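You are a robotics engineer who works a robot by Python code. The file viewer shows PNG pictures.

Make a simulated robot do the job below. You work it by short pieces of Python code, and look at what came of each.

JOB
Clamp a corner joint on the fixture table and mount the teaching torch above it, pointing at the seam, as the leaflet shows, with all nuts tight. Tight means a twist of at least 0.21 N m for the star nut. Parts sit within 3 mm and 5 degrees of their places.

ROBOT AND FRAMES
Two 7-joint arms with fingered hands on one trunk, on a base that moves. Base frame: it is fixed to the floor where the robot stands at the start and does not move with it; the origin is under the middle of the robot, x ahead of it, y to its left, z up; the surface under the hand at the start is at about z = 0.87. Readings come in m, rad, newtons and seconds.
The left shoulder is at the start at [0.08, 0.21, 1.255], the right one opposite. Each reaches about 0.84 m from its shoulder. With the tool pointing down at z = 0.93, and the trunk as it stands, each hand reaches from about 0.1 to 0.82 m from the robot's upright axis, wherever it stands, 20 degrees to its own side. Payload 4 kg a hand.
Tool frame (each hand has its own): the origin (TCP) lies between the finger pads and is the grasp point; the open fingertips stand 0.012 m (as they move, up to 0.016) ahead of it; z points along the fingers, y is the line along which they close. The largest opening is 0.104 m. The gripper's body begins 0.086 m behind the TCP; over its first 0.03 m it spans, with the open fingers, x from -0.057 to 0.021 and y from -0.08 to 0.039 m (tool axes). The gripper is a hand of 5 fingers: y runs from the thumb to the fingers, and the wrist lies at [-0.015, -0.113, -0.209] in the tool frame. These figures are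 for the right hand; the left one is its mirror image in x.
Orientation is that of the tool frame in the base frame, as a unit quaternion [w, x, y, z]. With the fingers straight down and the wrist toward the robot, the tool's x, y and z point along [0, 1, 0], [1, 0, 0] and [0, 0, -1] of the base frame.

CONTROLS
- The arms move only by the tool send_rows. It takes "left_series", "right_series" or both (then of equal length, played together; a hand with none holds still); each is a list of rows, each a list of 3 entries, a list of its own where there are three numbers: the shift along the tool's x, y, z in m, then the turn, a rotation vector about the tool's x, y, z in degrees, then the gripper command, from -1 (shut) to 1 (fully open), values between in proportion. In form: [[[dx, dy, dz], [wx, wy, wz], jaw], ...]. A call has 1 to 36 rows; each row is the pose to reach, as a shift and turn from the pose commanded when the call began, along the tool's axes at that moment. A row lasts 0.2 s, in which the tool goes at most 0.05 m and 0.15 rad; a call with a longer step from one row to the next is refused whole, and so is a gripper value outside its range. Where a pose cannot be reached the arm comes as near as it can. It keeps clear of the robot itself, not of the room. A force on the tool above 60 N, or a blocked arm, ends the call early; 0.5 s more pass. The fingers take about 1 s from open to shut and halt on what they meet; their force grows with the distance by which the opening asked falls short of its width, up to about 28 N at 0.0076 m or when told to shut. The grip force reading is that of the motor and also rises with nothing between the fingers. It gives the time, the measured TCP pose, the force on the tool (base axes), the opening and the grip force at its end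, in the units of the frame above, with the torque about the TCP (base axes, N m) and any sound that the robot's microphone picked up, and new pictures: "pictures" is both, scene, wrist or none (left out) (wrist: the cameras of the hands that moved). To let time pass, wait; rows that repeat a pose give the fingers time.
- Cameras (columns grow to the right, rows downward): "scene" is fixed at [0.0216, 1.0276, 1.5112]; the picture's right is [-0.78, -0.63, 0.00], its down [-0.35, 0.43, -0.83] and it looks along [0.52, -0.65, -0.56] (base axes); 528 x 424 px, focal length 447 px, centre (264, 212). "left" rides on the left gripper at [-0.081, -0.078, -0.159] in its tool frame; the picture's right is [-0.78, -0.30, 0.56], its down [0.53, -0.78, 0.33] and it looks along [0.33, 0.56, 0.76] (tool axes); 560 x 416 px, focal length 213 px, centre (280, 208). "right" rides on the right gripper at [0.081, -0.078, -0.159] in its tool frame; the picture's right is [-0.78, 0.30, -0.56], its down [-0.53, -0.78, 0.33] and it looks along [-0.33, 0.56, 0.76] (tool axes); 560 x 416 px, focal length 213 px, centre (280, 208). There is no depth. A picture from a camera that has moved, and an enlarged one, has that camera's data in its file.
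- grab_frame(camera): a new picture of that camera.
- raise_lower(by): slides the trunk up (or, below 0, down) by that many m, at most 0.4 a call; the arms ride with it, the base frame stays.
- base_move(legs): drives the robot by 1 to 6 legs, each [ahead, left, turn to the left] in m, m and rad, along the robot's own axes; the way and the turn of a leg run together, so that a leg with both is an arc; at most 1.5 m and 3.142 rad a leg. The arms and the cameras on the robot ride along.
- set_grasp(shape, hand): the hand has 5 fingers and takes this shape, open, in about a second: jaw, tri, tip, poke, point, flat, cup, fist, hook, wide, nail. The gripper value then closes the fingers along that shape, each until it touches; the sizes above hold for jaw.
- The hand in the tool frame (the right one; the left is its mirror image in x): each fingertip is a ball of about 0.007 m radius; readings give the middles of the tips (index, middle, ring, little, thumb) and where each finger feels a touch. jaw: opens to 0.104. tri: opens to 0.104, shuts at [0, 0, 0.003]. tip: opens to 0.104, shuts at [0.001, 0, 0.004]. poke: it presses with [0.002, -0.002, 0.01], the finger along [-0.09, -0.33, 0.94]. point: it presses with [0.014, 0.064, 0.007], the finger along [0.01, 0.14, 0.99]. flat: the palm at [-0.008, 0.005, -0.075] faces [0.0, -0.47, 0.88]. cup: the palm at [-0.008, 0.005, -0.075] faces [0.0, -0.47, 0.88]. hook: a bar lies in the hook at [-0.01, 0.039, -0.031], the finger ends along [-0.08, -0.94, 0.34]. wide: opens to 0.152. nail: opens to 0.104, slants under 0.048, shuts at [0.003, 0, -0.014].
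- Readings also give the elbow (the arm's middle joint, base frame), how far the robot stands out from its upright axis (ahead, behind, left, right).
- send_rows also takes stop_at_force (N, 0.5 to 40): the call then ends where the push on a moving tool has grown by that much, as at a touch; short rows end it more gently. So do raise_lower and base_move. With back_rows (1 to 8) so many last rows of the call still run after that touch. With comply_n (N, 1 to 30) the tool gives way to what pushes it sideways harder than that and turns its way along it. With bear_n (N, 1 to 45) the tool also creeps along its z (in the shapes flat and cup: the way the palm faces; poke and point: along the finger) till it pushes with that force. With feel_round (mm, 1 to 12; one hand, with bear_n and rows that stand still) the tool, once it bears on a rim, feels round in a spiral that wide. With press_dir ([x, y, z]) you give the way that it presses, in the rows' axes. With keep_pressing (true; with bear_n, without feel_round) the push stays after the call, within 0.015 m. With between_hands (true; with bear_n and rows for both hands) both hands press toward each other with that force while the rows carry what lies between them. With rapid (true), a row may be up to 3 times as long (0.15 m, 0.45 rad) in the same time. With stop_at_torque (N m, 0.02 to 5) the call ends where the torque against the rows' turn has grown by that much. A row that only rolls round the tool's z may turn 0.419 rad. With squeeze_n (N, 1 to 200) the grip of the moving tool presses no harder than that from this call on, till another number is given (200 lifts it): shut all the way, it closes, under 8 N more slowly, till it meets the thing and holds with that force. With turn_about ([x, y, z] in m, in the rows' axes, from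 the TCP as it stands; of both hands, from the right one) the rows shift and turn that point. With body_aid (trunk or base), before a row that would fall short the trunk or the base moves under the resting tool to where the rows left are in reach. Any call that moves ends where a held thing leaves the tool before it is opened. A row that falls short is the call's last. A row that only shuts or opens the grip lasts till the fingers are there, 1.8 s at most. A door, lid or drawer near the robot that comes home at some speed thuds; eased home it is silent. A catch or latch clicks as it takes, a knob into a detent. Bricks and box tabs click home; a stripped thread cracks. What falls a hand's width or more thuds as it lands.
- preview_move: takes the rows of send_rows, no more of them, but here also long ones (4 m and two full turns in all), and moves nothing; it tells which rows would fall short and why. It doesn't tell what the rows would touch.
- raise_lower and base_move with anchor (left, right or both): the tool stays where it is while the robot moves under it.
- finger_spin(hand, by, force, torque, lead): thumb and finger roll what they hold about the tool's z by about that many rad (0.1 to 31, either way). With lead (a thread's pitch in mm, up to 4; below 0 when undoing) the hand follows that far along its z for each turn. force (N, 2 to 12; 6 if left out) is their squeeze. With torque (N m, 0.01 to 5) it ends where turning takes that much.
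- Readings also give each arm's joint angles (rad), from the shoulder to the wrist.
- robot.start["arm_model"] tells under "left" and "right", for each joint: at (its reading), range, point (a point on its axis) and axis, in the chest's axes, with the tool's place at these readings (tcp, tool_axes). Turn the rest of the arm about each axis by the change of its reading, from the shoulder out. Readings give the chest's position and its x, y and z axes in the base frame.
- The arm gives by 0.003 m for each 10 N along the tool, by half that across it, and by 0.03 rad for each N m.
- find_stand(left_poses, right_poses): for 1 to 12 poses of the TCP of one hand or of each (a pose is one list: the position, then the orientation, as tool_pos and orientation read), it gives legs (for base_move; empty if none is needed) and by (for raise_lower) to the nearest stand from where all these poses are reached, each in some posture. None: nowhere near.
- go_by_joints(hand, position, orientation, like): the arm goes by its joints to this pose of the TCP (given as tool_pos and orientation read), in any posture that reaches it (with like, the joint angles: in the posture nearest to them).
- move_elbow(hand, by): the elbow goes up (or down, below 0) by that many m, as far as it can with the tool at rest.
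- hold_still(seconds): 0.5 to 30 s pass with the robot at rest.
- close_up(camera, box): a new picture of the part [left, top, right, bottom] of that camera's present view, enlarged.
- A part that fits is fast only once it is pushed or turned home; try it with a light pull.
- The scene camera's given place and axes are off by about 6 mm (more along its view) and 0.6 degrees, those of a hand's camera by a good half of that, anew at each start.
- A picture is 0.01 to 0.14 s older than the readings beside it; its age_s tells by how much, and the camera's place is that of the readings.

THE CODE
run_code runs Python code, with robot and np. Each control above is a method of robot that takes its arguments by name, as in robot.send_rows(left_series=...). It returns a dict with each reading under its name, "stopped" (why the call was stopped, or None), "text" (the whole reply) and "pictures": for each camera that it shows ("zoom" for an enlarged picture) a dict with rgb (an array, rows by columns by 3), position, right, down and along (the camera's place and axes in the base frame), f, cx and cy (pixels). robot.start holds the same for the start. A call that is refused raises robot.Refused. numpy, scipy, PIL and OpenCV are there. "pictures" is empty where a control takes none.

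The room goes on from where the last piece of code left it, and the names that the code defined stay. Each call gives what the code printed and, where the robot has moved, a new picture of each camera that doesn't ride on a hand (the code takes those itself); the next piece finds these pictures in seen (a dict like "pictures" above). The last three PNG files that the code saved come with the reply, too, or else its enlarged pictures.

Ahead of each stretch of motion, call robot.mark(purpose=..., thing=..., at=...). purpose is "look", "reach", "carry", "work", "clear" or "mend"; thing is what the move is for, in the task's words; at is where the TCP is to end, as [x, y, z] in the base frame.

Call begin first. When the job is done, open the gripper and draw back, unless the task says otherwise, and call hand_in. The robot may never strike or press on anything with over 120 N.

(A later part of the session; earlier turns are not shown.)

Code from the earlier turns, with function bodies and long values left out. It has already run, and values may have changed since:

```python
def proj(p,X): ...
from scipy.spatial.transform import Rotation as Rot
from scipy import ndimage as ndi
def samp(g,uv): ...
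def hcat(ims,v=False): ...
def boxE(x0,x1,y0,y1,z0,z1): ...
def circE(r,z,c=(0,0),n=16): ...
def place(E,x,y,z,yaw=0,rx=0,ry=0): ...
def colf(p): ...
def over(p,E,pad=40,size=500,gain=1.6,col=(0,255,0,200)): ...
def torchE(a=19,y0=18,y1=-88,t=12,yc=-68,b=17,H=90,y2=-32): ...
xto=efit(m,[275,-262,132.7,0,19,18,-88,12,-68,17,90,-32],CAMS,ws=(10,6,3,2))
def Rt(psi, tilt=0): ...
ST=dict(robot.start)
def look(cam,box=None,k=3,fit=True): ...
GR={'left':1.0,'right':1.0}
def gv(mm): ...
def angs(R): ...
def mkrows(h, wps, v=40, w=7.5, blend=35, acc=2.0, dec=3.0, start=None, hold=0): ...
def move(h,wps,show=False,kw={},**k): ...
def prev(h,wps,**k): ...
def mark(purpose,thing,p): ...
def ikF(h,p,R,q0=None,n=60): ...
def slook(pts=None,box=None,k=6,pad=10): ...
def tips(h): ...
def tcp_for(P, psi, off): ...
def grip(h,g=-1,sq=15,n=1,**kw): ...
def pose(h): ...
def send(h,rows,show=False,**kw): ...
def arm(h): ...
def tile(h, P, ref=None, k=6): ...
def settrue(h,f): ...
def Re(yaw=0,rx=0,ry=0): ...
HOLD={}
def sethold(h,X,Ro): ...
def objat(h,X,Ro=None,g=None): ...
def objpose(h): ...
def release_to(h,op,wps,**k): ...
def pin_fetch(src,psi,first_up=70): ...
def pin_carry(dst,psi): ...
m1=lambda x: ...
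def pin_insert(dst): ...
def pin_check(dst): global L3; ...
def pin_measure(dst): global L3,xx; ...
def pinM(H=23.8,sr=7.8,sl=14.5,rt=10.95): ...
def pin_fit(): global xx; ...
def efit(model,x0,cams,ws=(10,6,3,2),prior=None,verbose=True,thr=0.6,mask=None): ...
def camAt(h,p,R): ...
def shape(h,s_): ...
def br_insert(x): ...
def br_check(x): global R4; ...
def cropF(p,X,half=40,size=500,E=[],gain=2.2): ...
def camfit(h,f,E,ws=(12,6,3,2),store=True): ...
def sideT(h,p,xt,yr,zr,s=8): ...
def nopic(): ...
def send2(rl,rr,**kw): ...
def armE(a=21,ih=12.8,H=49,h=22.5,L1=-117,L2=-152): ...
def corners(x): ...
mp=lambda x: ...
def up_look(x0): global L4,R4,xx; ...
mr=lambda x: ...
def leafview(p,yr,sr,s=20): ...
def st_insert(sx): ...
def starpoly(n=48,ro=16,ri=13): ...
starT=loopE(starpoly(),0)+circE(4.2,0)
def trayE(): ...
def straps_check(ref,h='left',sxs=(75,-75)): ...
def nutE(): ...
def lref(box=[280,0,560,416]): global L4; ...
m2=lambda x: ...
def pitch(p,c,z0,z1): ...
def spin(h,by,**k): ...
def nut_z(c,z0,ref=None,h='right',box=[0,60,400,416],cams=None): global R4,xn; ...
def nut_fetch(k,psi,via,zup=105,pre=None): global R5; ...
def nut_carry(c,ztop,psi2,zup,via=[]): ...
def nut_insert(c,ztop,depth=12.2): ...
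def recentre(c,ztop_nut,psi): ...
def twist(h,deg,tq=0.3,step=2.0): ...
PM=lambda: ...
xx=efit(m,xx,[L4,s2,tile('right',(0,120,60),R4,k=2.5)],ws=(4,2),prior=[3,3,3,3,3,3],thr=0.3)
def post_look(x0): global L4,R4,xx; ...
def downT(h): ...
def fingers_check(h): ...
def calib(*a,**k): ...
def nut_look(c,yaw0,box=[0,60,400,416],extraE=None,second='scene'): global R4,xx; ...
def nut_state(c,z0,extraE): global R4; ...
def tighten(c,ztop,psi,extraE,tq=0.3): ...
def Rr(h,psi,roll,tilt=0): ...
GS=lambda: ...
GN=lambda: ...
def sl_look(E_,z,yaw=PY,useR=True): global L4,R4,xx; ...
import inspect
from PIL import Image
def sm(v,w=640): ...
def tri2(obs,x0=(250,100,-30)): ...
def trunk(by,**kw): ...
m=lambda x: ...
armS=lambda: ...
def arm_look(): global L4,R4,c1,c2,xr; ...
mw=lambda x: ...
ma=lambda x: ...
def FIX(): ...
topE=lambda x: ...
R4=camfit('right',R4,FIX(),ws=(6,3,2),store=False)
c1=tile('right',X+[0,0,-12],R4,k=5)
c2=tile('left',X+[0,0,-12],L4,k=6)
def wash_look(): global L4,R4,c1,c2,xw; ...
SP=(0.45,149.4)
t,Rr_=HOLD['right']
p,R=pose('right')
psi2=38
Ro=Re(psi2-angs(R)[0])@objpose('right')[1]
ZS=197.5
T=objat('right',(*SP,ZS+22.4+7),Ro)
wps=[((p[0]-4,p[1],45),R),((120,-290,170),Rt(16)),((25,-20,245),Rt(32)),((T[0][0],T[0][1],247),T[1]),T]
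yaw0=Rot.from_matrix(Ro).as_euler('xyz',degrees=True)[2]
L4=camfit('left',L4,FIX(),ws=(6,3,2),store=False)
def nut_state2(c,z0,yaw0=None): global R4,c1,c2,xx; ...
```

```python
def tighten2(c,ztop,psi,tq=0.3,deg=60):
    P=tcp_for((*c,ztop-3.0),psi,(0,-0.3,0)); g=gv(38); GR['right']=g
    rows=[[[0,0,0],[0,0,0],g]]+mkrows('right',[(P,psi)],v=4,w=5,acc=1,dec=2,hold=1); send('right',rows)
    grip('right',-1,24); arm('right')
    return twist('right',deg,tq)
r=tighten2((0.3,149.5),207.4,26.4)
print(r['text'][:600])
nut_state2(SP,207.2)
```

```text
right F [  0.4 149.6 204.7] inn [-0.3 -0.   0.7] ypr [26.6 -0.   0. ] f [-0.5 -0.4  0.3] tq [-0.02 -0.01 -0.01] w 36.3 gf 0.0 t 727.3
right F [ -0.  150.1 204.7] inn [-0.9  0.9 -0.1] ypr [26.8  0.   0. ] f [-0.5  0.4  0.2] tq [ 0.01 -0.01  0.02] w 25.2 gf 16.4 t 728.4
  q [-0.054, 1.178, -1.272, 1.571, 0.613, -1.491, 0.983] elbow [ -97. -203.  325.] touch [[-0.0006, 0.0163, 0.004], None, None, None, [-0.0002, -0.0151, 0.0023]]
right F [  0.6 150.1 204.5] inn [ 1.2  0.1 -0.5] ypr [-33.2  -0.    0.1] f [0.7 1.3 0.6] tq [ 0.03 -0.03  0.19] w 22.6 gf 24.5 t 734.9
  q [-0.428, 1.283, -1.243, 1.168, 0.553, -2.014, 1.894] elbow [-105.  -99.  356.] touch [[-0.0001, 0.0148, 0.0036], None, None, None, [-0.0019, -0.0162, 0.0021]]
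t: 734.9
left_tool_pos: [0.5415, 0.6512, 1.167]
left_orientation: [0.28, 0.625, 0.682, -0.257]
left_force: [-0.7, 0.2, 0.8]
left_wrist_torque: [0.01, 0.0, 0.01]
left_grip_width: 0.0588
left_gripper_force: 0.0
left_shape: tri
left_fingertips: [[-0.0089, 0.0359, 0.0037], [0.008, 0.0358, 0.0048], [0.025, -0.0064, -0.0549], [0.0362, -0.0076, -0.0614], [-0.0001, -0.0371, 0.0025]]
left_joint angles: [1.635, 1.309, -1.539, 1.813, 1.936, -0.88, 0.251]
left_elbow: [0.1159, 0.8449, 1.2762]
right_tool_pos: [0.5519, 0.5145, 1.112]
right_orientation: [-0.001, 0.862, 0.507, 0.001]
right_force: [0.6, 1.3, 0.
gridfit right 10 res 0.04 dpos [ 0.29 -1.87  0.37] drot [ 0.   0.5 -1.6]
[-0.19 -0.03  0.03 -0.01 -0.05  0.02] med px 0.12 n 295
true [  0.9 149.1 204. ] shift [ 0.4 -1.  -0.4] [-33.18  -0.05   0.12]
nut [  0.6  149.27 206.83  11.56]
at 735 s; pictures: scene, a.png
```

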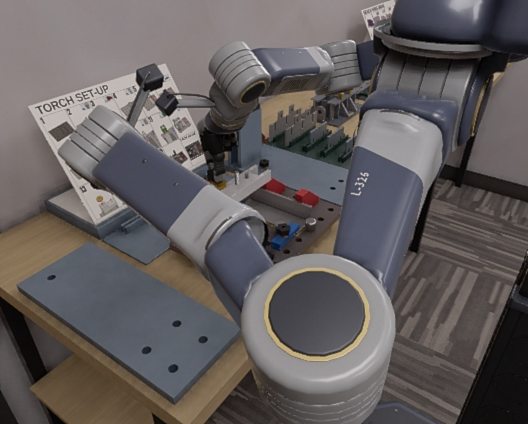

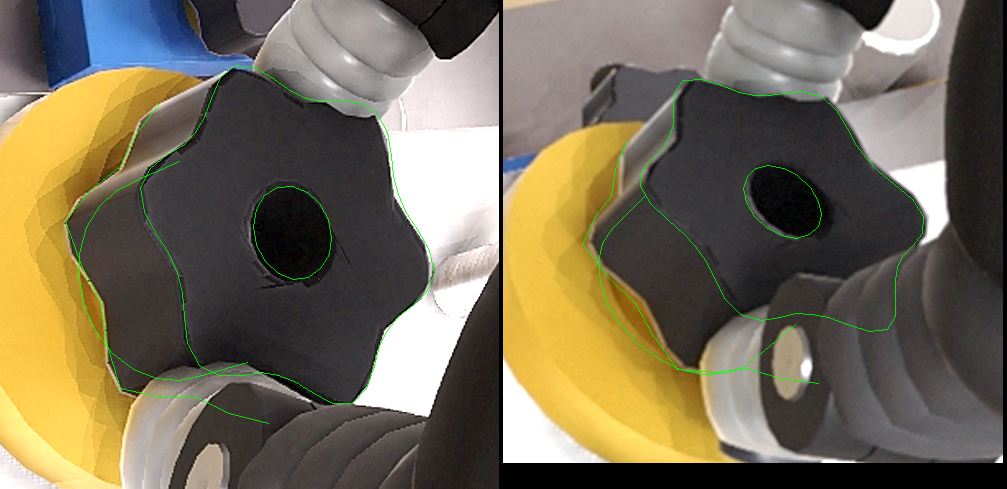

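```python
rows=[[[0,0,0],[0,0,2.0*(i+1)],-1] for i in range(13)]
pv=robot.preview_move(right_series=rows); print(pv['text'])
if 'every row is in reach' in pv['text']:
    r=twist('right',26,0.13)
    nut_state2(SP,206.8)
else: nopic()
```

```text
every row is in reach
right fingertips at the last pose, as now bent (base frame): [[0.562, 0.5, 1.108], [0.543, 0.512, 1.17], [0.528, 0.503, 1.178], [0.517, 0.498, 1.183], [0.538, 0.53, 1.11]]
right F [  0.9 149.4 204.1] inn [-0.1  0.6  0.1] ypr [-59.   -0.    0.1] f [2.5 0.5 2.6] tq [ 0.01 -0.03  0.25] w 22.6 gf 24.0 t 738.1
  q [-0.545, 1.511, -1.559, 0.857, 1.061, -2.012, 2.33] elbow [-105.  -64.  420.] touch [[0.0003, 0.0153, 0.0046], None, None, None, [-0.0022, -0.0145, 0.0015]]
gridfit right 7 res 0.04 dpos [-0.   -1.08 -0.  ] drot [0.8 0.6 0.1]
[-0.14 -0.03 -0.01 -0.01 -0.04  0.02] med px 0.13 n 273
true [  0.5 149.2 203.8] shift [-0.4 -0.2 -0.2] [-58.8    0.02   0.15]
nut [  0.15 149.44 206.79  49.22]
at 738 s; pictures: scene, a.png
```

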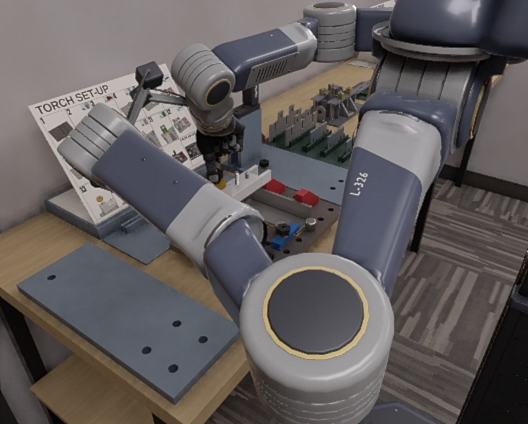

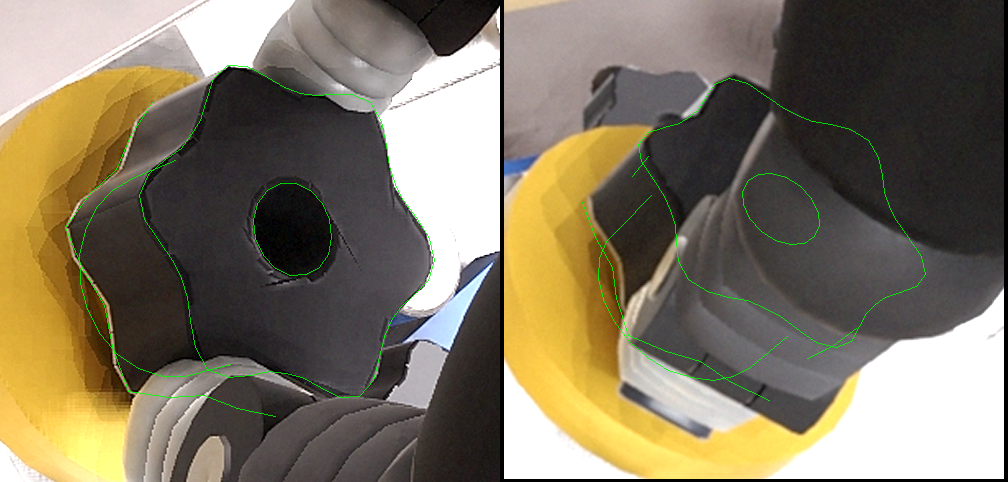

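```python
def tighten2(c,ztop,psi,tq=0.3,deg=60,w=5):
    P=tcp_for((*c,ztop-3.0),psi,(0,-0.3,0)); g=gv(42); GR['right']=g
    rows=[[[0,0,0],[0,0,0],g]]+mkrows('right',[(P,psi)],v=4,w=w,acc=1,dec=2,hold=1); send('right',rows)
    grip('right',-1,26); arm('right')
    return twist('right',deg,tq)
r=tighten2((0.3,149.4),206.8,19.2,tq=0.31,deg=56,w=8)
nut_state2(SP,206.6)
```

```text
right F [  1.1 149.1 204.3] inn [ 1.1 -0.7  1.1] ypr [19. -0.  0.] f [ 0.1  0.2 -0.1] tq [0.03 0.03 0.  ] w 42.8 gf 0.0 t 742.2
right F [  1.1 149.3 204.3] inn [-0.1  0.2 -0.1] ypr [18.9  0.   0.1] f [0.4 0.5 0.3] tq [ 0.02 -0.01  0.08] w 22.0 gf 26.3 t 743.9
  q [-0.065, 1.566, -1.681, 1.55, 0.925, -1.309, 1.408] elbow [ -71. -201.  447.] touch [[-0.0009, 0.0142, 0.0054], None, None, None, [-0.0004, -0.015, 0.0031]]
STOPPED stopped in row 26 (right hand): the torque grew by the amount asked; the commanded pose is now the measured one
  | stopped in row 26 (right hand): the torque grew by the amount asked; the commanded pose is now the measured one
right F [  0.5 148.6 203.4]  ypr [-27.8  -0.2  -0.1] f [ 1.4 -1.   0.7] tq [-0.09  0.02  0.36] w 21.9 gf 26.3 t 750.2
  q [-0.363, 1.518, -1.616, 1.22, 0.963, -1.81, 2.014] elbow [ -84. -112.  432.] touch [[-0.0008, 0.015, 0.0045], None, None, None, [0.0003, -0.0151, 0.0018]]
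gridfit right 10 res 0.04 dpos [ 1.47 -0.23  0.76] drot [0.4 0.5 0.8]
[-0.02  0.01 -0.12 -0.02 -0.01 -0.  ] med px 0.11 n 297
true [  1.2 148.4 204.5] shift [ 0.7 -0.2  1.1] [-27.75  -0.27  -0.07]
nut [  0.85 148.61 205.67   6.67]
at 750 s; pictures: scene, a.png
```

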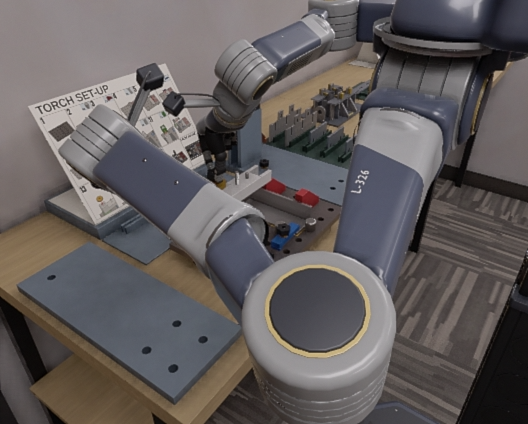

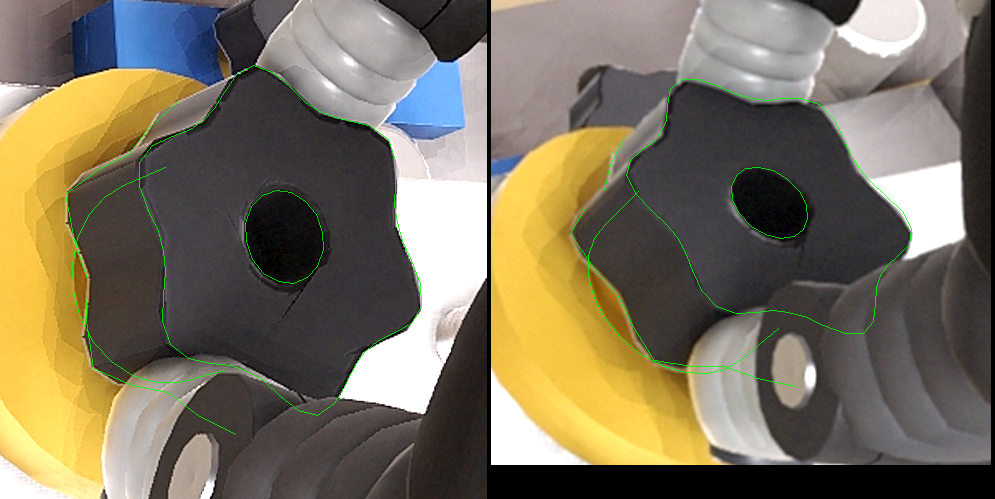

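```python
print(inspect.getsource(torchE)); print(xto)
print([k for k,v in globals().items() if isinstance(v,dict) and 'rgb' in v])
import os; print([f for f in os.listdir('.') if f.endswith('.png')])
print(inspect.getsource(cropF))
c2=slook([np.array([275,-250,260.]),np.array([275,-420,-40.]),np.array([275,-250,-40.])])
Lf=look('left',box=[186,0,560,278],fit=False,k=4)
hcat([Image.fromarray(np.clip(c2['rgb']*1.5,0,255).astype('uint8')).resize((500,int(500*c2['rgb'].shape[0]/c2['rgb'].shape[1]))),sm(Lf,800)]).save('a.png')
```

```text
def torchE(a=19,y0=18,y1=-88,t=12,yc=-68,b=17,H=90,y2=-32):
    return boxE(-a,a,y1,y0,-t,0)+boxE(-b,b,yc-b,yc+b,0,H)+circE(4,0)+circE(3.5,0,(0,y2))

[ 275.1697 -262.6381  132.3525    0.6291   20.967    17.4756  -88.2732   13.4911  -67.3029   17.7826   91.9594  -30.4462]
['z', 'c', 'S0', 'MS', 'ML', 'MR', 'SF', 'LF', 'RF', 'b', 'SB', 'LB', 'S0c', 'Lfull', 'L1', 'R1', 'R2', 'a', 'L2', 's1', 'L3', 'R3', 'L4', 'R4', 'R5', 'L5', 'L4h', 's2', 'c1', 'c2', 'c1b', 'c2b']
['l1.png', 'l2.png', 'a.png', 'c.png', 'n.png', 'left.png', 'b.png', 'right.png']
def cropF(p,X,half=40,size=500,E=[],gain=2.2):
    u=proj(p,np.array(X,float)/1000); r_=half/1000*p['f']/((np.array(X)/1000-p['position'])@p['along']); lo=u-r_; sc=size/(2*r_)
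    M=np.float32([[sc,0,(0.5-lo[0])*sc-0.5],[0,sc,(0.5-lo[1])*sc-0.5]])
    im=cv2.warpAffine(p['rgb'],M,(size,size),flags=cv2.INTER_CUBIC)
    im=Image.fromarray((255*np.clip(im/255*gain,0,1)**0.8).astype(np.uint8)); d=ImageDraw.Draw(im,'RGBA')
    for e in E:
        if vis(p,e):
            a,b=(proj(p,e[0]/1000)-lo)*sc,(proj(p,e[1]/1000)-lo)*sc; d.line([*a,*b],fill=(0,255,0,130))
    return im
at 750 s; pictures: a.png
```

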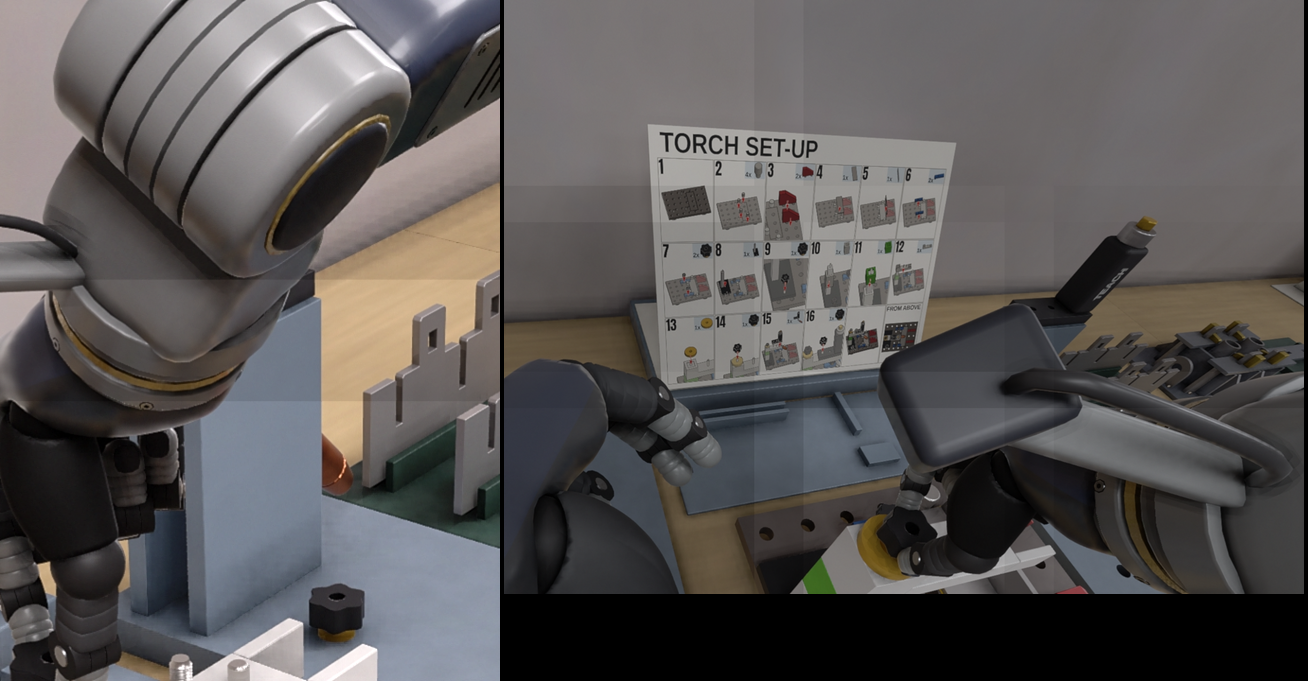

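View l2.png

```text
The path l2.png is not an absolute path, it should start with `/`. Maybe you meant /l2.png?
```

```python
print(os.getcwd())
for k in ['Lfull','L1','R1','R2','L2','L3','R3','LF','RF','SF','L4h','R5']:
    v=globals()[k]; print(k,v['rgb'].shape,(np.array(v['position'])*1000).round(0),round(v['f']))
z=robot.close_up(camera='left',box=[186+70,130,186+200,190])['pictures']['zoom']
Image.fromarray(np.clip(z['rgb']*1.7,0,255).astype('uint8')).resize((1200,int(1200*z['rgb'].shape[0]/z['rgb'].shape[1])),Image.LANCZOS).save('a.png')
```

```text
/workdir/runs/start0
Lfull (416, 560, 3) [ 202.  302. 1321.] 213
L1 (1248, 1680, 3) [-250.  309.  415.] 639
R1 (1248, 1680, 3) [ 43. 114. 414.] 639
R2 (1248, 1680, 3) [-111. -219.  310.] 639
L2 (1248, 1680, 3) [-101.  229.  267.] 639
L3 (870, 840, 3) [-213.  -85.  173.] 639
R3 (990, 840, 3) [-108. -221.  279.] 639
LF (1680, 2220, 3) [-363.  -41.  414.] 1278
RF (2220, 2040, 3) [ -84. -256.  414.] 1278
SF (2160, 2400, 3) [-490.  691.  603.] 2684
L4h (1100, 1200, 3) [-102.   23.  192.] 1065
R5 (624, 840, 3) [ 103. -312.  144.] 639
at 750 s; pictures: a.png
```

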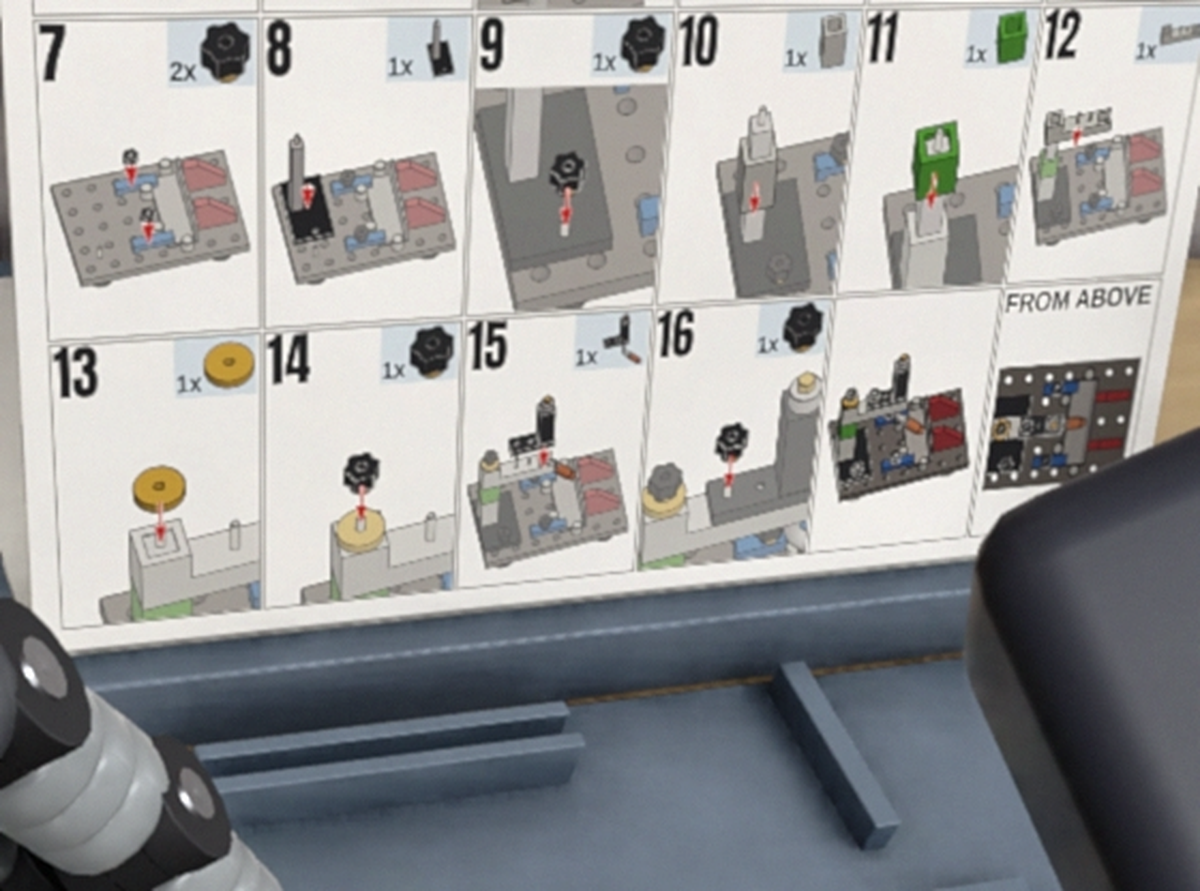

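```python
ET=place(torchE(*xto[4:]),*xto[:4])
ims=[]
for k in ['RF','R2','SF','LF','R1','L2']:
    v=globals()[k]
    try: ims.append(cropF(v,(275,-335,110),half=170,size=480,E=ET,gain=2.0))
    except Exception as e: print(k,e)
hcat([hcat(ims[:3]),hcat(ims[3:])],v=True).save('a.png')
```

```text
at 750 s; pictures: a.png
```

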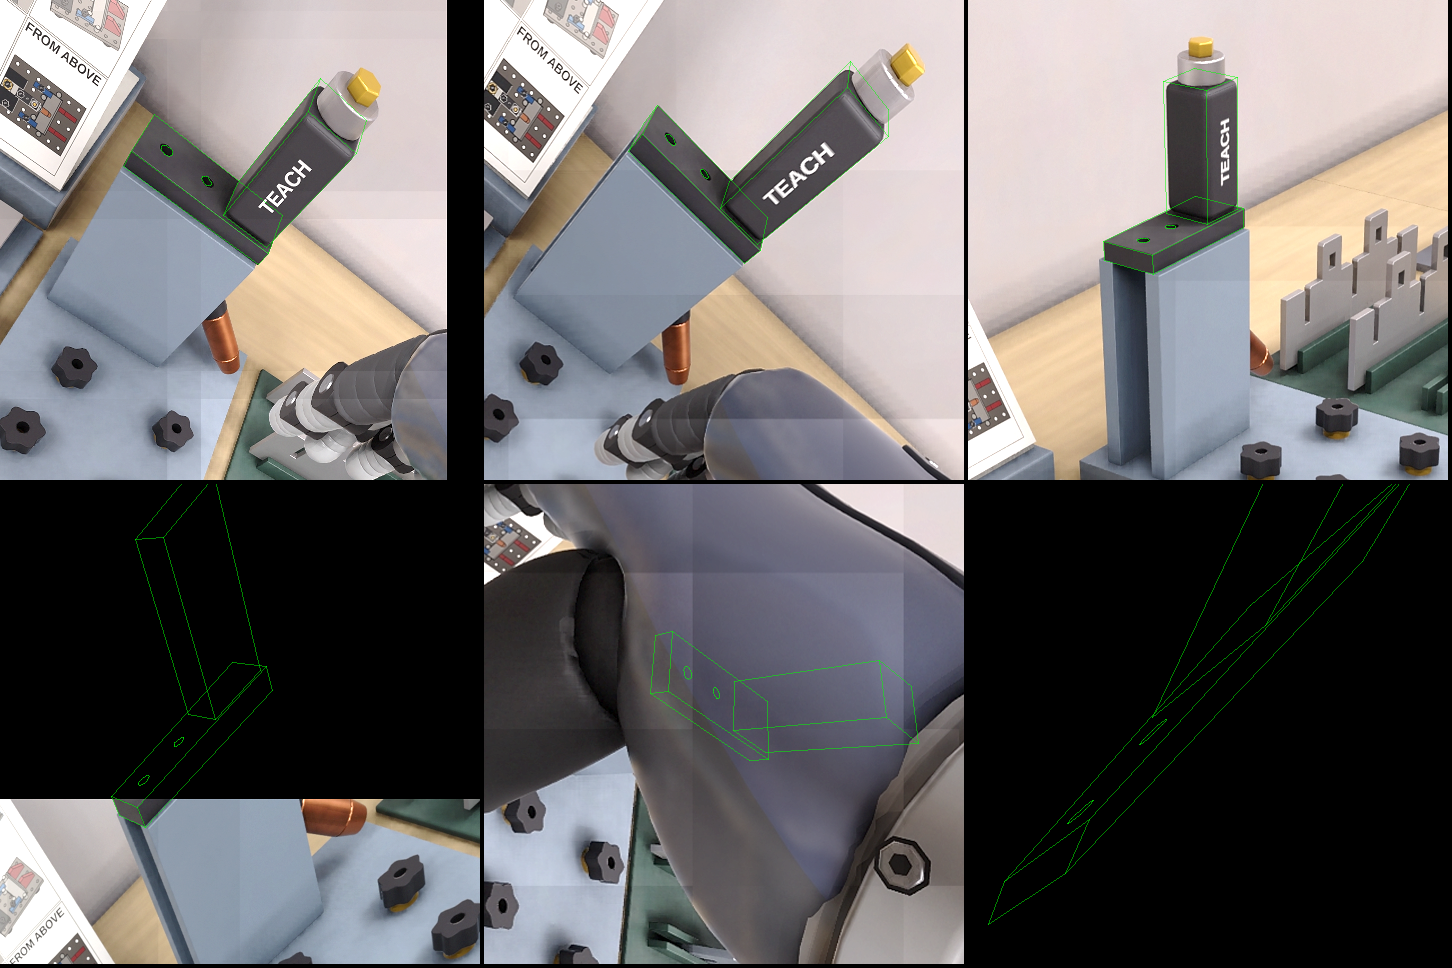

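```python
q0=np.array(ST['right_joint angles'])
for roll in (0,15,25):
    R_=Rr('right',0,roll); q=q0.copy(); print('roll',roll)
    for P in ((0,120,260),(150,-150,300),(275,-330,290),(275,-330,207),(275,-335,345),(200,-300,350),(100,-150,340),(0,20,310),(0,20,238)):
        q,e,mg,el=ikF('right',np.array(P,float),R_,q); print('  ',P,q.round(2),round(e,4),round(mg,2))
nopic()
```

```text
roll 0
   (0, 120, 260) [-0.09  1.66 -1.58  1.55  1.01 -1.61  1.63] 0.0 0.4
   (150, -150, 300) [ 0.64  1.54 -1.31  1.49  1.04 -1.38  0.82] 0.0 0.62
   (275, -330, 290) [ 0.54  1.48 -0.98  0.66  1.02 -1.2   0.02] 0.0 0.63
   (275, -330, 207) [ 0.53  1.31 -0.94  0.68  0.91 -1.08 -0.  ] 0.0 0.64
   (275, -335, 345) [ 0.49  1.57 -0.82  0.58  0.94 -1.3  -0.04] 0.0 0.54
   (200, -300, 350) [ 0.75  1.55 -1.09  1.13  1.14 -1.38  0.3 ] 0.0 0.61
   (100, -150, 340) [ 0.73  1.66 -1.27  1.67  1.17 -1.47  0.92] 0.0 0.51
   (0, 20, 310) [ 0.26  1.77 -1.45  1.82  1.14 -1.63  1.54] 0.0 0.38
   (0, 20, 238) [ 0.25  1.61 -1.6   1.85  0.95 -1.56  1.61] 0.0 0.45
roll 15
   (0, 120, 260) [ 0.08  1.5  -1.47  1.72  0.85 -1.49  1.71] 0.0 0.52
   (150, -150, 300) [ 0.75  1.42 -1.22  1.5   1.15 -1.26  0.78] 0.0 0.74
   (275, -330, 290) [ 0.55  1.47 -0.85  0.52  1.21 -1.2  -0.09] 0.0 0.48
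   (275, -330, 207) [ 0.54  1.31 -0.78  0.51  1.12 -1.09 -0.16] 0.0 0.48
   (275, -335, 345) [ 0.5   1.58 -0.7   0.42  1.1  -1.3  -0.12] 0.0 0.39
   (200, -300, 350) [ 0.8   1.49 -0.99  1.06  1.3  -1.34  0.24] 0.0 0.67
   (100, -150, 340) [ 0.85  1.53 -1.19  1.69  1.25 -1.33  0.89] 0.0 0.64
   (0, 20, 310) [ 0.44  1.62 -1.36  1.95  1.06 -1.47  1.58] 0.0 0.53
   (0, 20, 238) [ 0.45  1.41 -1.51  1.97  0.81 -1.42  1.6 ] 0.0 0.59
roll 25
   (0, 120, 260) [ 0.18  1.33 -1.39  1.82  0.71 -1.41  1.71] 0.0 0.59
   (150, -150, 300) [ 0.8   1.33 -1.16  1.5   1.22 -1.19  0.73] 0.0 0.82
   (275, -330, 290) [ 0.53  1.47 -0.73  0.38  1.29 -1.22 -0.18] 0.0 0.35
   (275, -330, 207) [ 0.51  1.33 -0.61  0.35  1.19 -1.12 -0.29] 0.0 0.32
   (275, -335, 345) [ 0.49  1.59 -0.55  0.28  1.14 -1.31 -0.2 ] 0.0 0.24
   (200, -300, 350) [ 0.81  1.43 -0.91  1.    1.39 -1.34  0.21] 0.0 0.67
   (100, -150, 340) [ 0.91  1.42 -1.15  1.69  1.31 -1.26  0.85] 0.0 0.74
   (0, 20, 310) [ 0.55  1.49 -1.33  2.01  0.99 -1.36  1.59] 0.0 0.55
   (0, 20, 238) [ 0.58  1.22 -1.46  2.02  0.72 -1.32  1.54] 0.0 0.54
at 750 s; pictures: n.png
```

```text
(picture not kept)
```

```python
p,R=pose('right')
mark('clear','star nut',p+[15,-40,60])
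r=send('right',[[[0,0,0],[0,0,0],gv(42)]])
r=move('right',[(p+[0,0,35],R,None),(p+[20,-45,68],Rr('right',-18,4),None)],v=22,blend=18)
Rto=Rr('right',0.6,18); Hc=np.array([275.9,-329.9,205.]); Tt=Hc-Rto@np.array([0,-1.8,3.2])
mark('reach','teaching torch',Tt)
shape('right','tri')
wps=[((190,-230,305),Rr('right',0,15),gv(66)),(Tt+[0,0,85],Rto,gv(58)),(Tt+[0,0,42],Rto,None)]
prev('right',wps,v=34,blend=[70,25],dec=4)
r=move('right',wps,v=34,blend=[70,25],dec=4,hold=1); arm('right')
R4=look('right',fit=False)
c1=tile('right',np.array([275,-290,150.]),R4,k=3); c2=slook([np.array([275,-250,260.]),np.array([275,-350,110.])])
hcat([sm(R4,520),over(c1,ET,size=480,gain=2),over(c2,ET,size=480,gain=2)]).save('a.png')
```

```text
right F [  1.1 148.8 203.9] inn [-0.3  0.9 -1.1] ypr [-28.   -0.3  -0.1] f [ 0.4 -0.3 -0.2] tq [-0.02 -0.01  0.01] w 43.0 gf 0.0 t 751.7
right F [ 20.9 103.4 272.8] inn [-0.7 -0.   0.6] ypr [-18.1   0.2   4. ] f [-0.7 -0.  -1.1] tq [-0.02 -0.04  0.03] w 43.0 gf 0.0 t 753.5
right F [ 20.7 103.3 272.8] inn [-0.4 -0.1 -0. ] ypr [-18.2   0.2   4. ] f [-0.4  0.2 -0.6] tq [-0.04 -0.02  0.02] w 95.2 gf 0.2 t 754.4
[[0.0082, 0.0566, 0.0033], [-0.0087, 0.0528, 0.0043], [-0.0243, -0.0066, -0.0551], [-0.0361, -0.0083, -0.0616], [0.0001, -0.0587, 0.0018]]
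19 every row is in reach
right fingertips at the last pose, as now bent (base frame): [[0.918, 0.069, 1.156], [0.921, 0.053, 1.15], [0.858, 0.014, 1.201], [0.858, 0.001, 1.204], [0.801, 0.051, 1.155]]
right F [ 278.1 -330.9  250. ] inn [ 0.7 -0.1 -0. ] ypr [ 0.6 -0.2 18. ] f [-1.1 -0.2 -0.6] tq [0.01 0.03 0.04] w 57.6 gf 0.1 t 759.5
  q [0.574, 1.459, -1.103, 0.454, 1.511, -1.082, -0.162] elbow [-131. -377.  408.] touch None
at 760 s; pictures: scene, a.png
```

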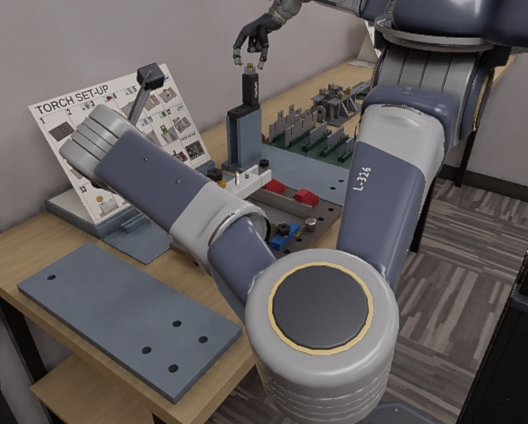

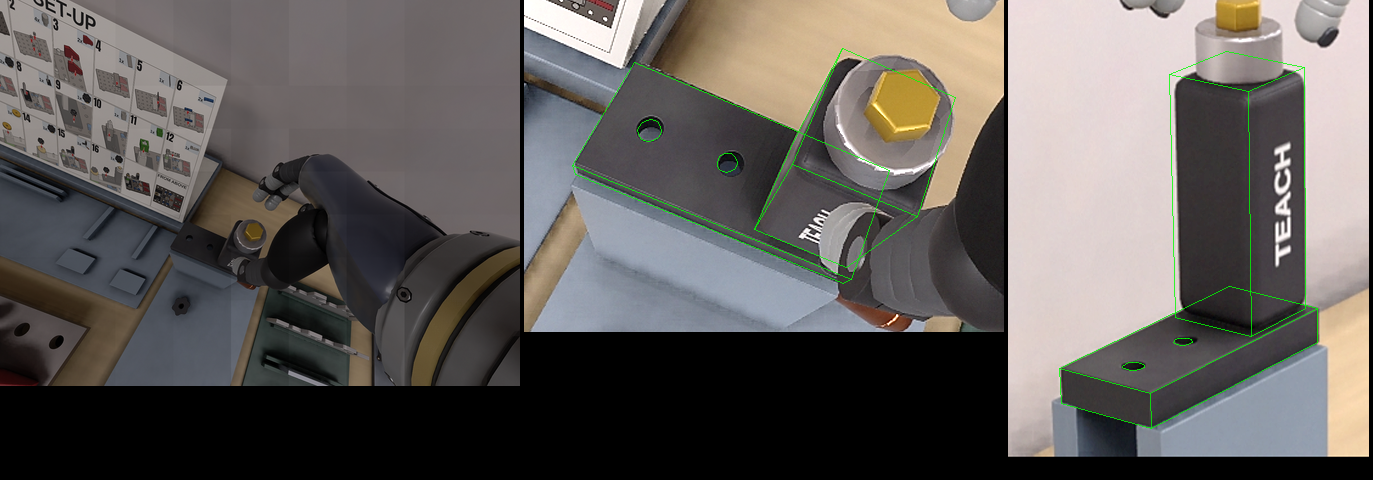

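```python
c1=tile('right',np.array([275,-285,132.]),R4,k=6); c1b=tile('right',np.array([275,-330,235.]),R4,k=5)
c2=slook([np.array([275,-250,260.]),np.array([275,-350,110.])])
def plateE(a,y0,y1,t,r1,r2,y2): return boxE(-a,a,y1,y0,-t,0)+circE(r1,0)+circE(r2,0,(0,y2))
def capE(yc,r,z): return circE(r,z,(0,yc))
mt=lambda x: place(plateE(*x[4:11])+capE(*x[11:14]),*x[:4])
xt=efit(mt,[*xto[:4],21,17.5,-88.3,13.5,4.4,4.3,-31,-67.3,15.5,110],[c1,c1b,c2],ws=(20,12,6,3,2),prior=[2,2,1,1,0.3,2,2,1,1,1,2,2,2,4],thr=0.35)
hcat([over(c,mt(xt),size=480,gain=2.2) for c in (c1,c1b,c2)]).save('a.png')
```

```text
[ 275.83 -262.47  132.52    0.01   21.04   16.96  -89.5    13.86    4.6     4.66  -32.16  -67.89   15.57  108.15] med px 0.24 n 474
at 760 s; pictures: a.png
```

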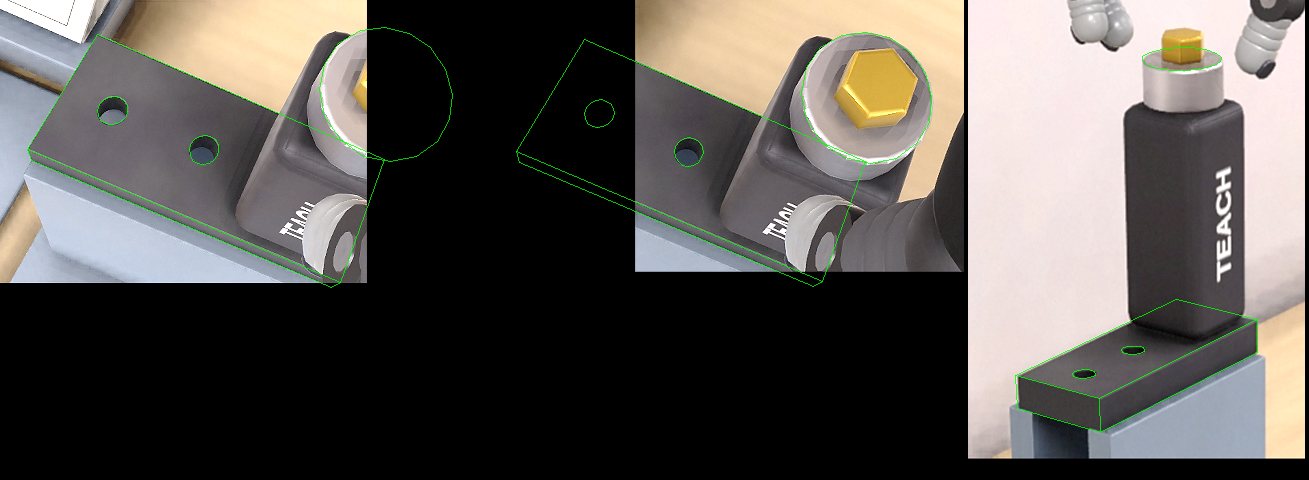

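```python
TM=lambda: plateE(*xt[4:11])+capE(*xt[11:14])
Rto=Rr('right',0.1,18); Hc=np.array([275.85,-330.0,205.]); Tt=Hc-Rto@np.array([0,-1.8,3.2])
r=move('right',[(Tt,Rto,None)],v=5,dec=3,kw=dict(stop_at_force=3)); arm('right')
if not r['stopped']:
    r=grip('right',-1,15); arm('right'); print(tips('right').round(1))
R4=look('right',fit=False,k=2)
c1=tile('right',np.array([275,-300,160.]),R4,k=3); c2=slook([np.array([275,-250,260.]),np.array([275,-350,110.])])
mT=lambda x: place(TM(),*x[:6])
xq=efit(mT,[*xt[:4],0,0],[c1,c2],ws=(12,6,3,2),prior=[2,2,1,2,2,2],thr=0.35)
hcat([over(c,mT(xq),size=520,gain=2.2,pad=70) for c in (c1,c2)]).save('a.png')
```

```text
right F [ 277.3 -330.4  207.8] inn [-0.8  1.2 -0.4] ypr [ 0.1  0.1 18.1] f [0. 0. 0.] tq [-0.01 -0.04  0.01] w 57.6 gf 0.1 t 762.0
  q [0.588, 1.408, -1.169, 0.466, 1.564, -1.007, -0.178] elbow [-137. -380.  385.] touch None
right F [ 276.9 -330.1  207.9] inn [-0.8  0.6  0. ] ypr [ 0.1  0.1 18.2] f [-0.   0.2 -0.1] tq [-0.02 -0.05  0.02] w 32.9 gf 15.0 t 763.5
  q [0.59, 1.408, -1.171, 0.468, 1.564, -1.009, -0.178] elbow [-139. -380.  383.] touch [[0.0077, 0.0183, 0.0036], [-0.0088, 0.018, 0.0036], None, None, [0.0004, -0.0201, 0.0029]]
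[[ 298.1 -321.3  206.6]
 [ 298.8 -337.8  201.6]
 [ 270.3 -371.3  255.2]
 [ 267.9 -384.2  258.1]
 [ 251.2 -330.   204.3]]
[ 274.75 -261.57  132.84    0.35    0.01   -0.12] med px 0.32 n 328
at 764 s; pictures: scene, a.png
```

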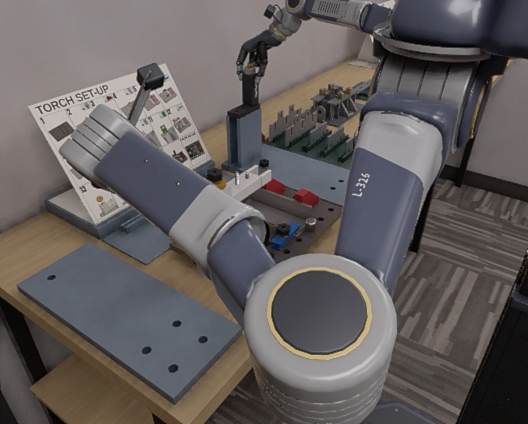

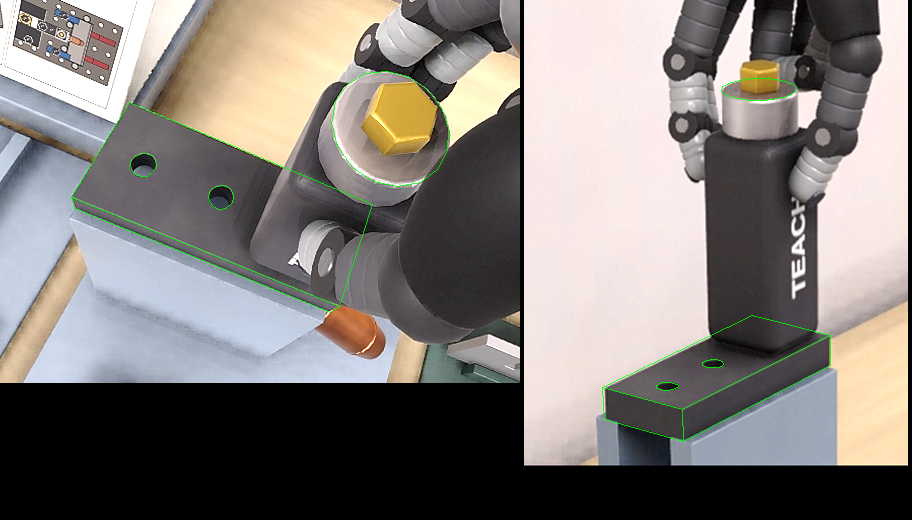

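```python
sethold('right',xq[:3],Re(*xq[3:6]))
mark('carry','teaching torch',objat('right',(0.5,87,164),Re(0.3))[0])
p,R=pose('right')
r=move('right',[(p+[0,0,30],R,None)],v=8,acc=2,dec=2,hold=2); arm('right')
X,Ro=objpose('right'); print(X)
R4=look('right',fit=False,k=1)
c1=tile('right',X+[0,-38,28],R4,k=3); c2=slook([X+[0,12,130],X+[0,-90,-60]])
xq=efit(mT,[*X,0.3,0,0],[c1,c2],ws=(24,16,10,6,3,2),prior=[4,4,3,4,4,4],thr=0.35)
hcat([over(c,mT(xq),size=520,gain=2.2,pad=90) for c in (c1,c2)]).save('a.png')
```

```text
in hand [41.73 -2.18 92.65] axis [ 0.312  0.    -0.95 ]
right F [ 277.1 -330.5  237.5] inn [ 0.5 -0.7 -0.8] ypr [ 0.2  0.1 18.2] f [-0.1 -0.2 -5.4] tq [-0.03  0.    0.02] w 30.7 gf 15.7 t 765.8
  q [0.595, 1.456, -1.154, 0.482, 1.553, -1.056, -0.145] elbow [-138. -383.  401.] touch [[0.0085, 0.0166, 0.0046], [-0.0083, 0.0173, 0.0035], None, None, [-0.0004, -0.0213, 0.0028]]
[ 274.9439 -261.8706  162.5159]
[ 274.4  -263.36  161.79    0.49    0.18   -0.24] med px 0.35 n 307
at 766 s; pictures: scene, a.png
```

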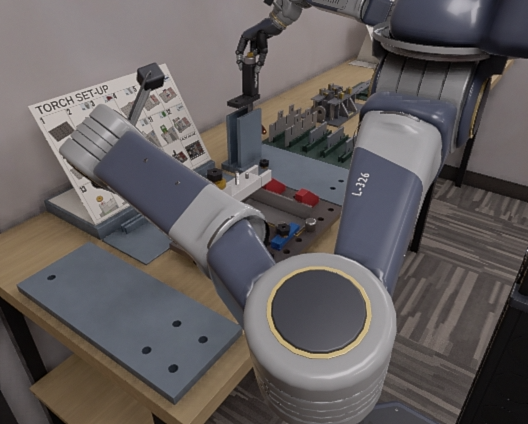

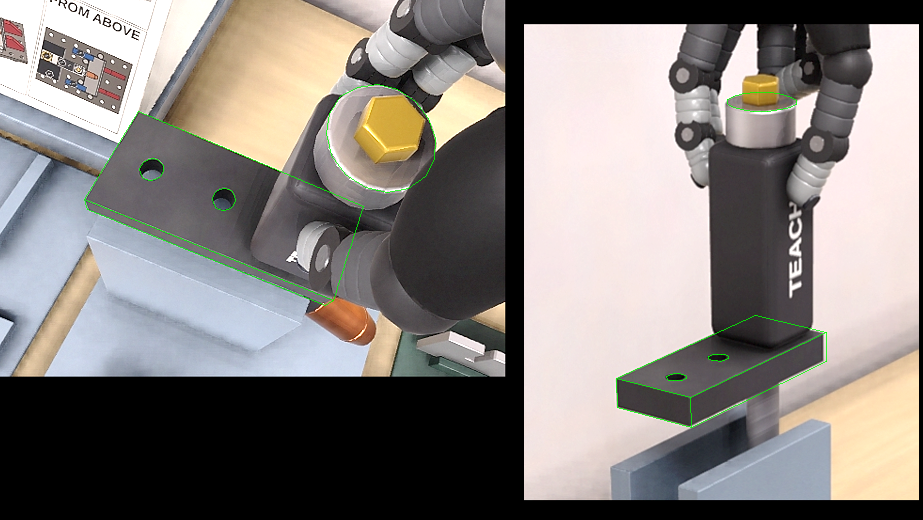

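```python
L4=look('left',box=[186,60,560,416]); L4=camfit('left',L4,FIX(),ws=(6,3,2),store=False)
ca=tile('left',np.array([0,75,160.]),L4,k=6); cb=slook([np.array([0,100,160.]),np.array([0,0,140.])]); cc=tile('left',np.array([0,80,160.]),L4,k=3.5)
XA=efit(ma,[0,149.6,127.3,0.3,0.5,0],[cc,cb],ws=(6,3,2),prior=[2,2,2,2,2,2])
RA=Re(*XA[3:6])
def sp(x): return place(circE(3,x[2],x[:2])+circE(4,22.67,x[:2])+circE(3,x[5],x[3:5])+circE(4,22.67,x[3:5]),*XA)
xs2=efit(sp,[0,-63,51,0,-95,35.5],[ca,cb],ws=(8,5,3,2),prior=[1,2,2,1,2,2])
ST_=XA[:3]+RA@np.array(xs2[:3]); PN_=XA[:3]+RA@np.array(xs2[3:6]); print(ST_,PN_)
hcat([over(ca,sp(xs2),size=500,gain=1.3,pad=70),over(cb,sp(xs2),size=500,gain=1.3,pad=70),over(cc,ma(XA),size=500,gain=1.3)]).save('a.png')
```

```text
gridfit left 10 res 0.04 dpos [0.65 0.17 1.17] drot [ 1.6 -1.2 -0. ]
[ 0.33 -0.03 -0.35 -0.03  0.03 -0.02] med px 0.28 n 334
[  0.11 149.89 127.54  -1.21  -0.13  -0.1 ] med px 0.32 n 453
[  0.53 -63.99  50.4    0.94 -95.36  34.48] med px 0.35 n 80
[ -0.8047  86.0192 178.0876] [ -1.0247  54.6181 162.2396]
at 766 s; pictures: a.png
```

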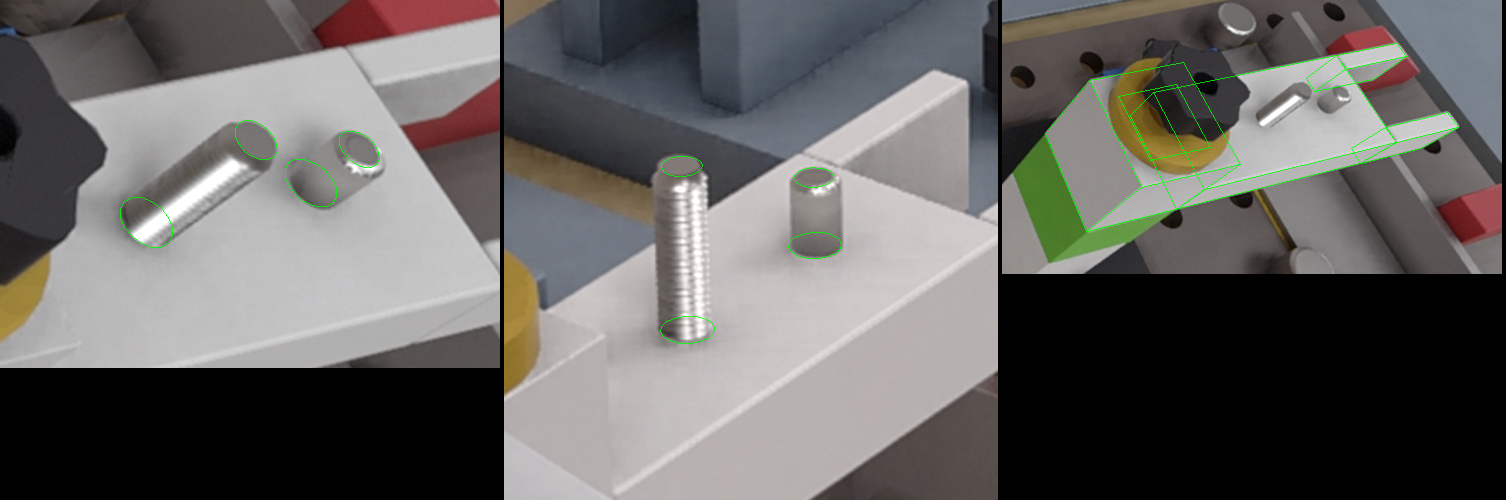

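```python
cd=tile('left',np.array([0,15,150.]),L4,k=6); ce=tile('left',np.array([0,150,160.]),L4,k=5)
Sg=slook([np.array([-125,175,0.]),np.array([125,175,0.]),np.array([125,-175,0.]),np.array([-125,-175,0.]),np.array([0,150,210.])])
Sg2=camfit('scene',Sg,FIX(),ws=(4,2),store=False)
for nm,cs in (('left',[ca,cd,ce]),('scene',[Sg]),('scene fit',[Sg2]),('both',[ca,cd,ce,Sg2])):
    print(nm); x_=efit(ma,[0.1,149.8,127.5,-0.8,0,0],cs,ws=(6,3,2),prior=[2,2,0.3,2,0.3,0.3])
    print('   fork tip centre',(x_[:3]+Re(*x_[3:6])@np.array([0,-151.5,22.7])).round(1))
hcat([over(c,ma(x_),size=500,gain=1.3) for c in (cd,ce,Sg2)]).save('a.png')
```

```text
[ 0.    0.15 -0.21 -0.02  0.   -0.  ] med px 0.12 n 139
left
[ -0.   149.9  127.85  -1.19  -0.13   0.23] med px 0.21 n 784
   fork tip centre [ -3.1  -1.5 150.9]
scene
[  0.08 149.9  127.61  -1.24  -0.13  -0.17] med px 0.32 n 224
   fork tip centre [ -3.3  -1.5 150.7]
scene fit
[  0.17 149.65 127.63  -1.2   -0.09  -0.16] med px 0.24 n 209
   fork tip centre [ -3.1  -1.8 150.6]
both
[  0.09 149.5  127.4   -1.2   -0.17   0.23] med px 0.26 n 964
   fork tip centre [ -3.   -1.9 150.6]
at 766 s; pictures: a.png
```

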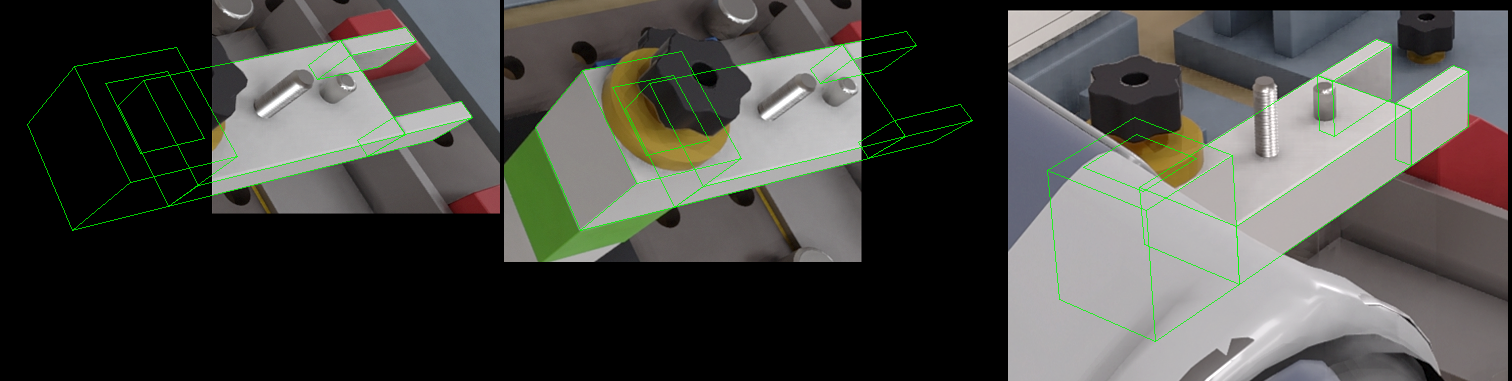

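```python
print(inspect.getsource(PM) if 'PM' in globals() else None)
print([ (np.round(e[0],1).tolist(),np.round(e[1],1).tolist()) for e in PM()[:24:3]])
cf_=tile('left',np.array([-30,150,50.]),L4,k=3.5)
base=lambda x: place(PM()[:12],x[0],x[1],0,x[2])
for cs in ([cf_],[Sg2],[cf_,Sg2]):
    xb_=efit(base,[0.3,149.95,0.3],cs,ws=(5,3,2),prior=[2,2,2])
sl=lambda x: place(boxE(-21,21,-21,21,x[3],x[4]),x[0],x[1],0,x[2])
xs_g=efit(sl,[0.3,149.9,0,12,82],[cf_,Sg2],ws=(5,3,2),prior=[1,1,2,1,1]); xs_n=efit(sl,[0.3,149.9,0,82,127],[cf_,Sg2],ws=(5,3,2),prior=[1,1,2,1,1])
hcat([over(c,base(xb_)+sl(xs_g)+sl(xs_n),size=600,gain=1.8) for c in (cf_,Sg2)]).save('a.png')
```

```text
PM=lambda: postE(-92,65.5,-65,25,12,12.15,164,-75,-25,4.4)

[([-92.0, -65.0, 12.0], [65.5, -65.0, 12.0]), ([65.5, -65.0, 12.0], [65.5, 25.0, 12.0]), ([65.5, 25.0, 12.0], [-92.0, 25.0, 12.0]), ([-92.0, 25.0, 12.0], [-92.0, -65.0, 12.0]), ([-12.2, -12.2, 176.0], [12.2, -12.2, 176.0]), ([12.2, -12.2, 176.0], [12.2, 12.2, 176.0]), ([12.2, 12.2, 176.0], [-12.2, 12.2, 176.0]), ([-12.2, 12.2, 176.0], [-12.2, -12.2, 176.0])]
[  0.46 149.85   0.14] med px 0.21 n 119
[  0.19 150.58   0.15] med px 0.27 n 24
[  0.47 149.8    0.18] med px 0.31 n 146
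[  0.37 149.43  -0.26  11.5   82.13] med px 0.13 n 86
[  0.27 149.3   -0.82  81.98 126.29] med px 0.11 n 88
at 766 s; pictures: a.png
```

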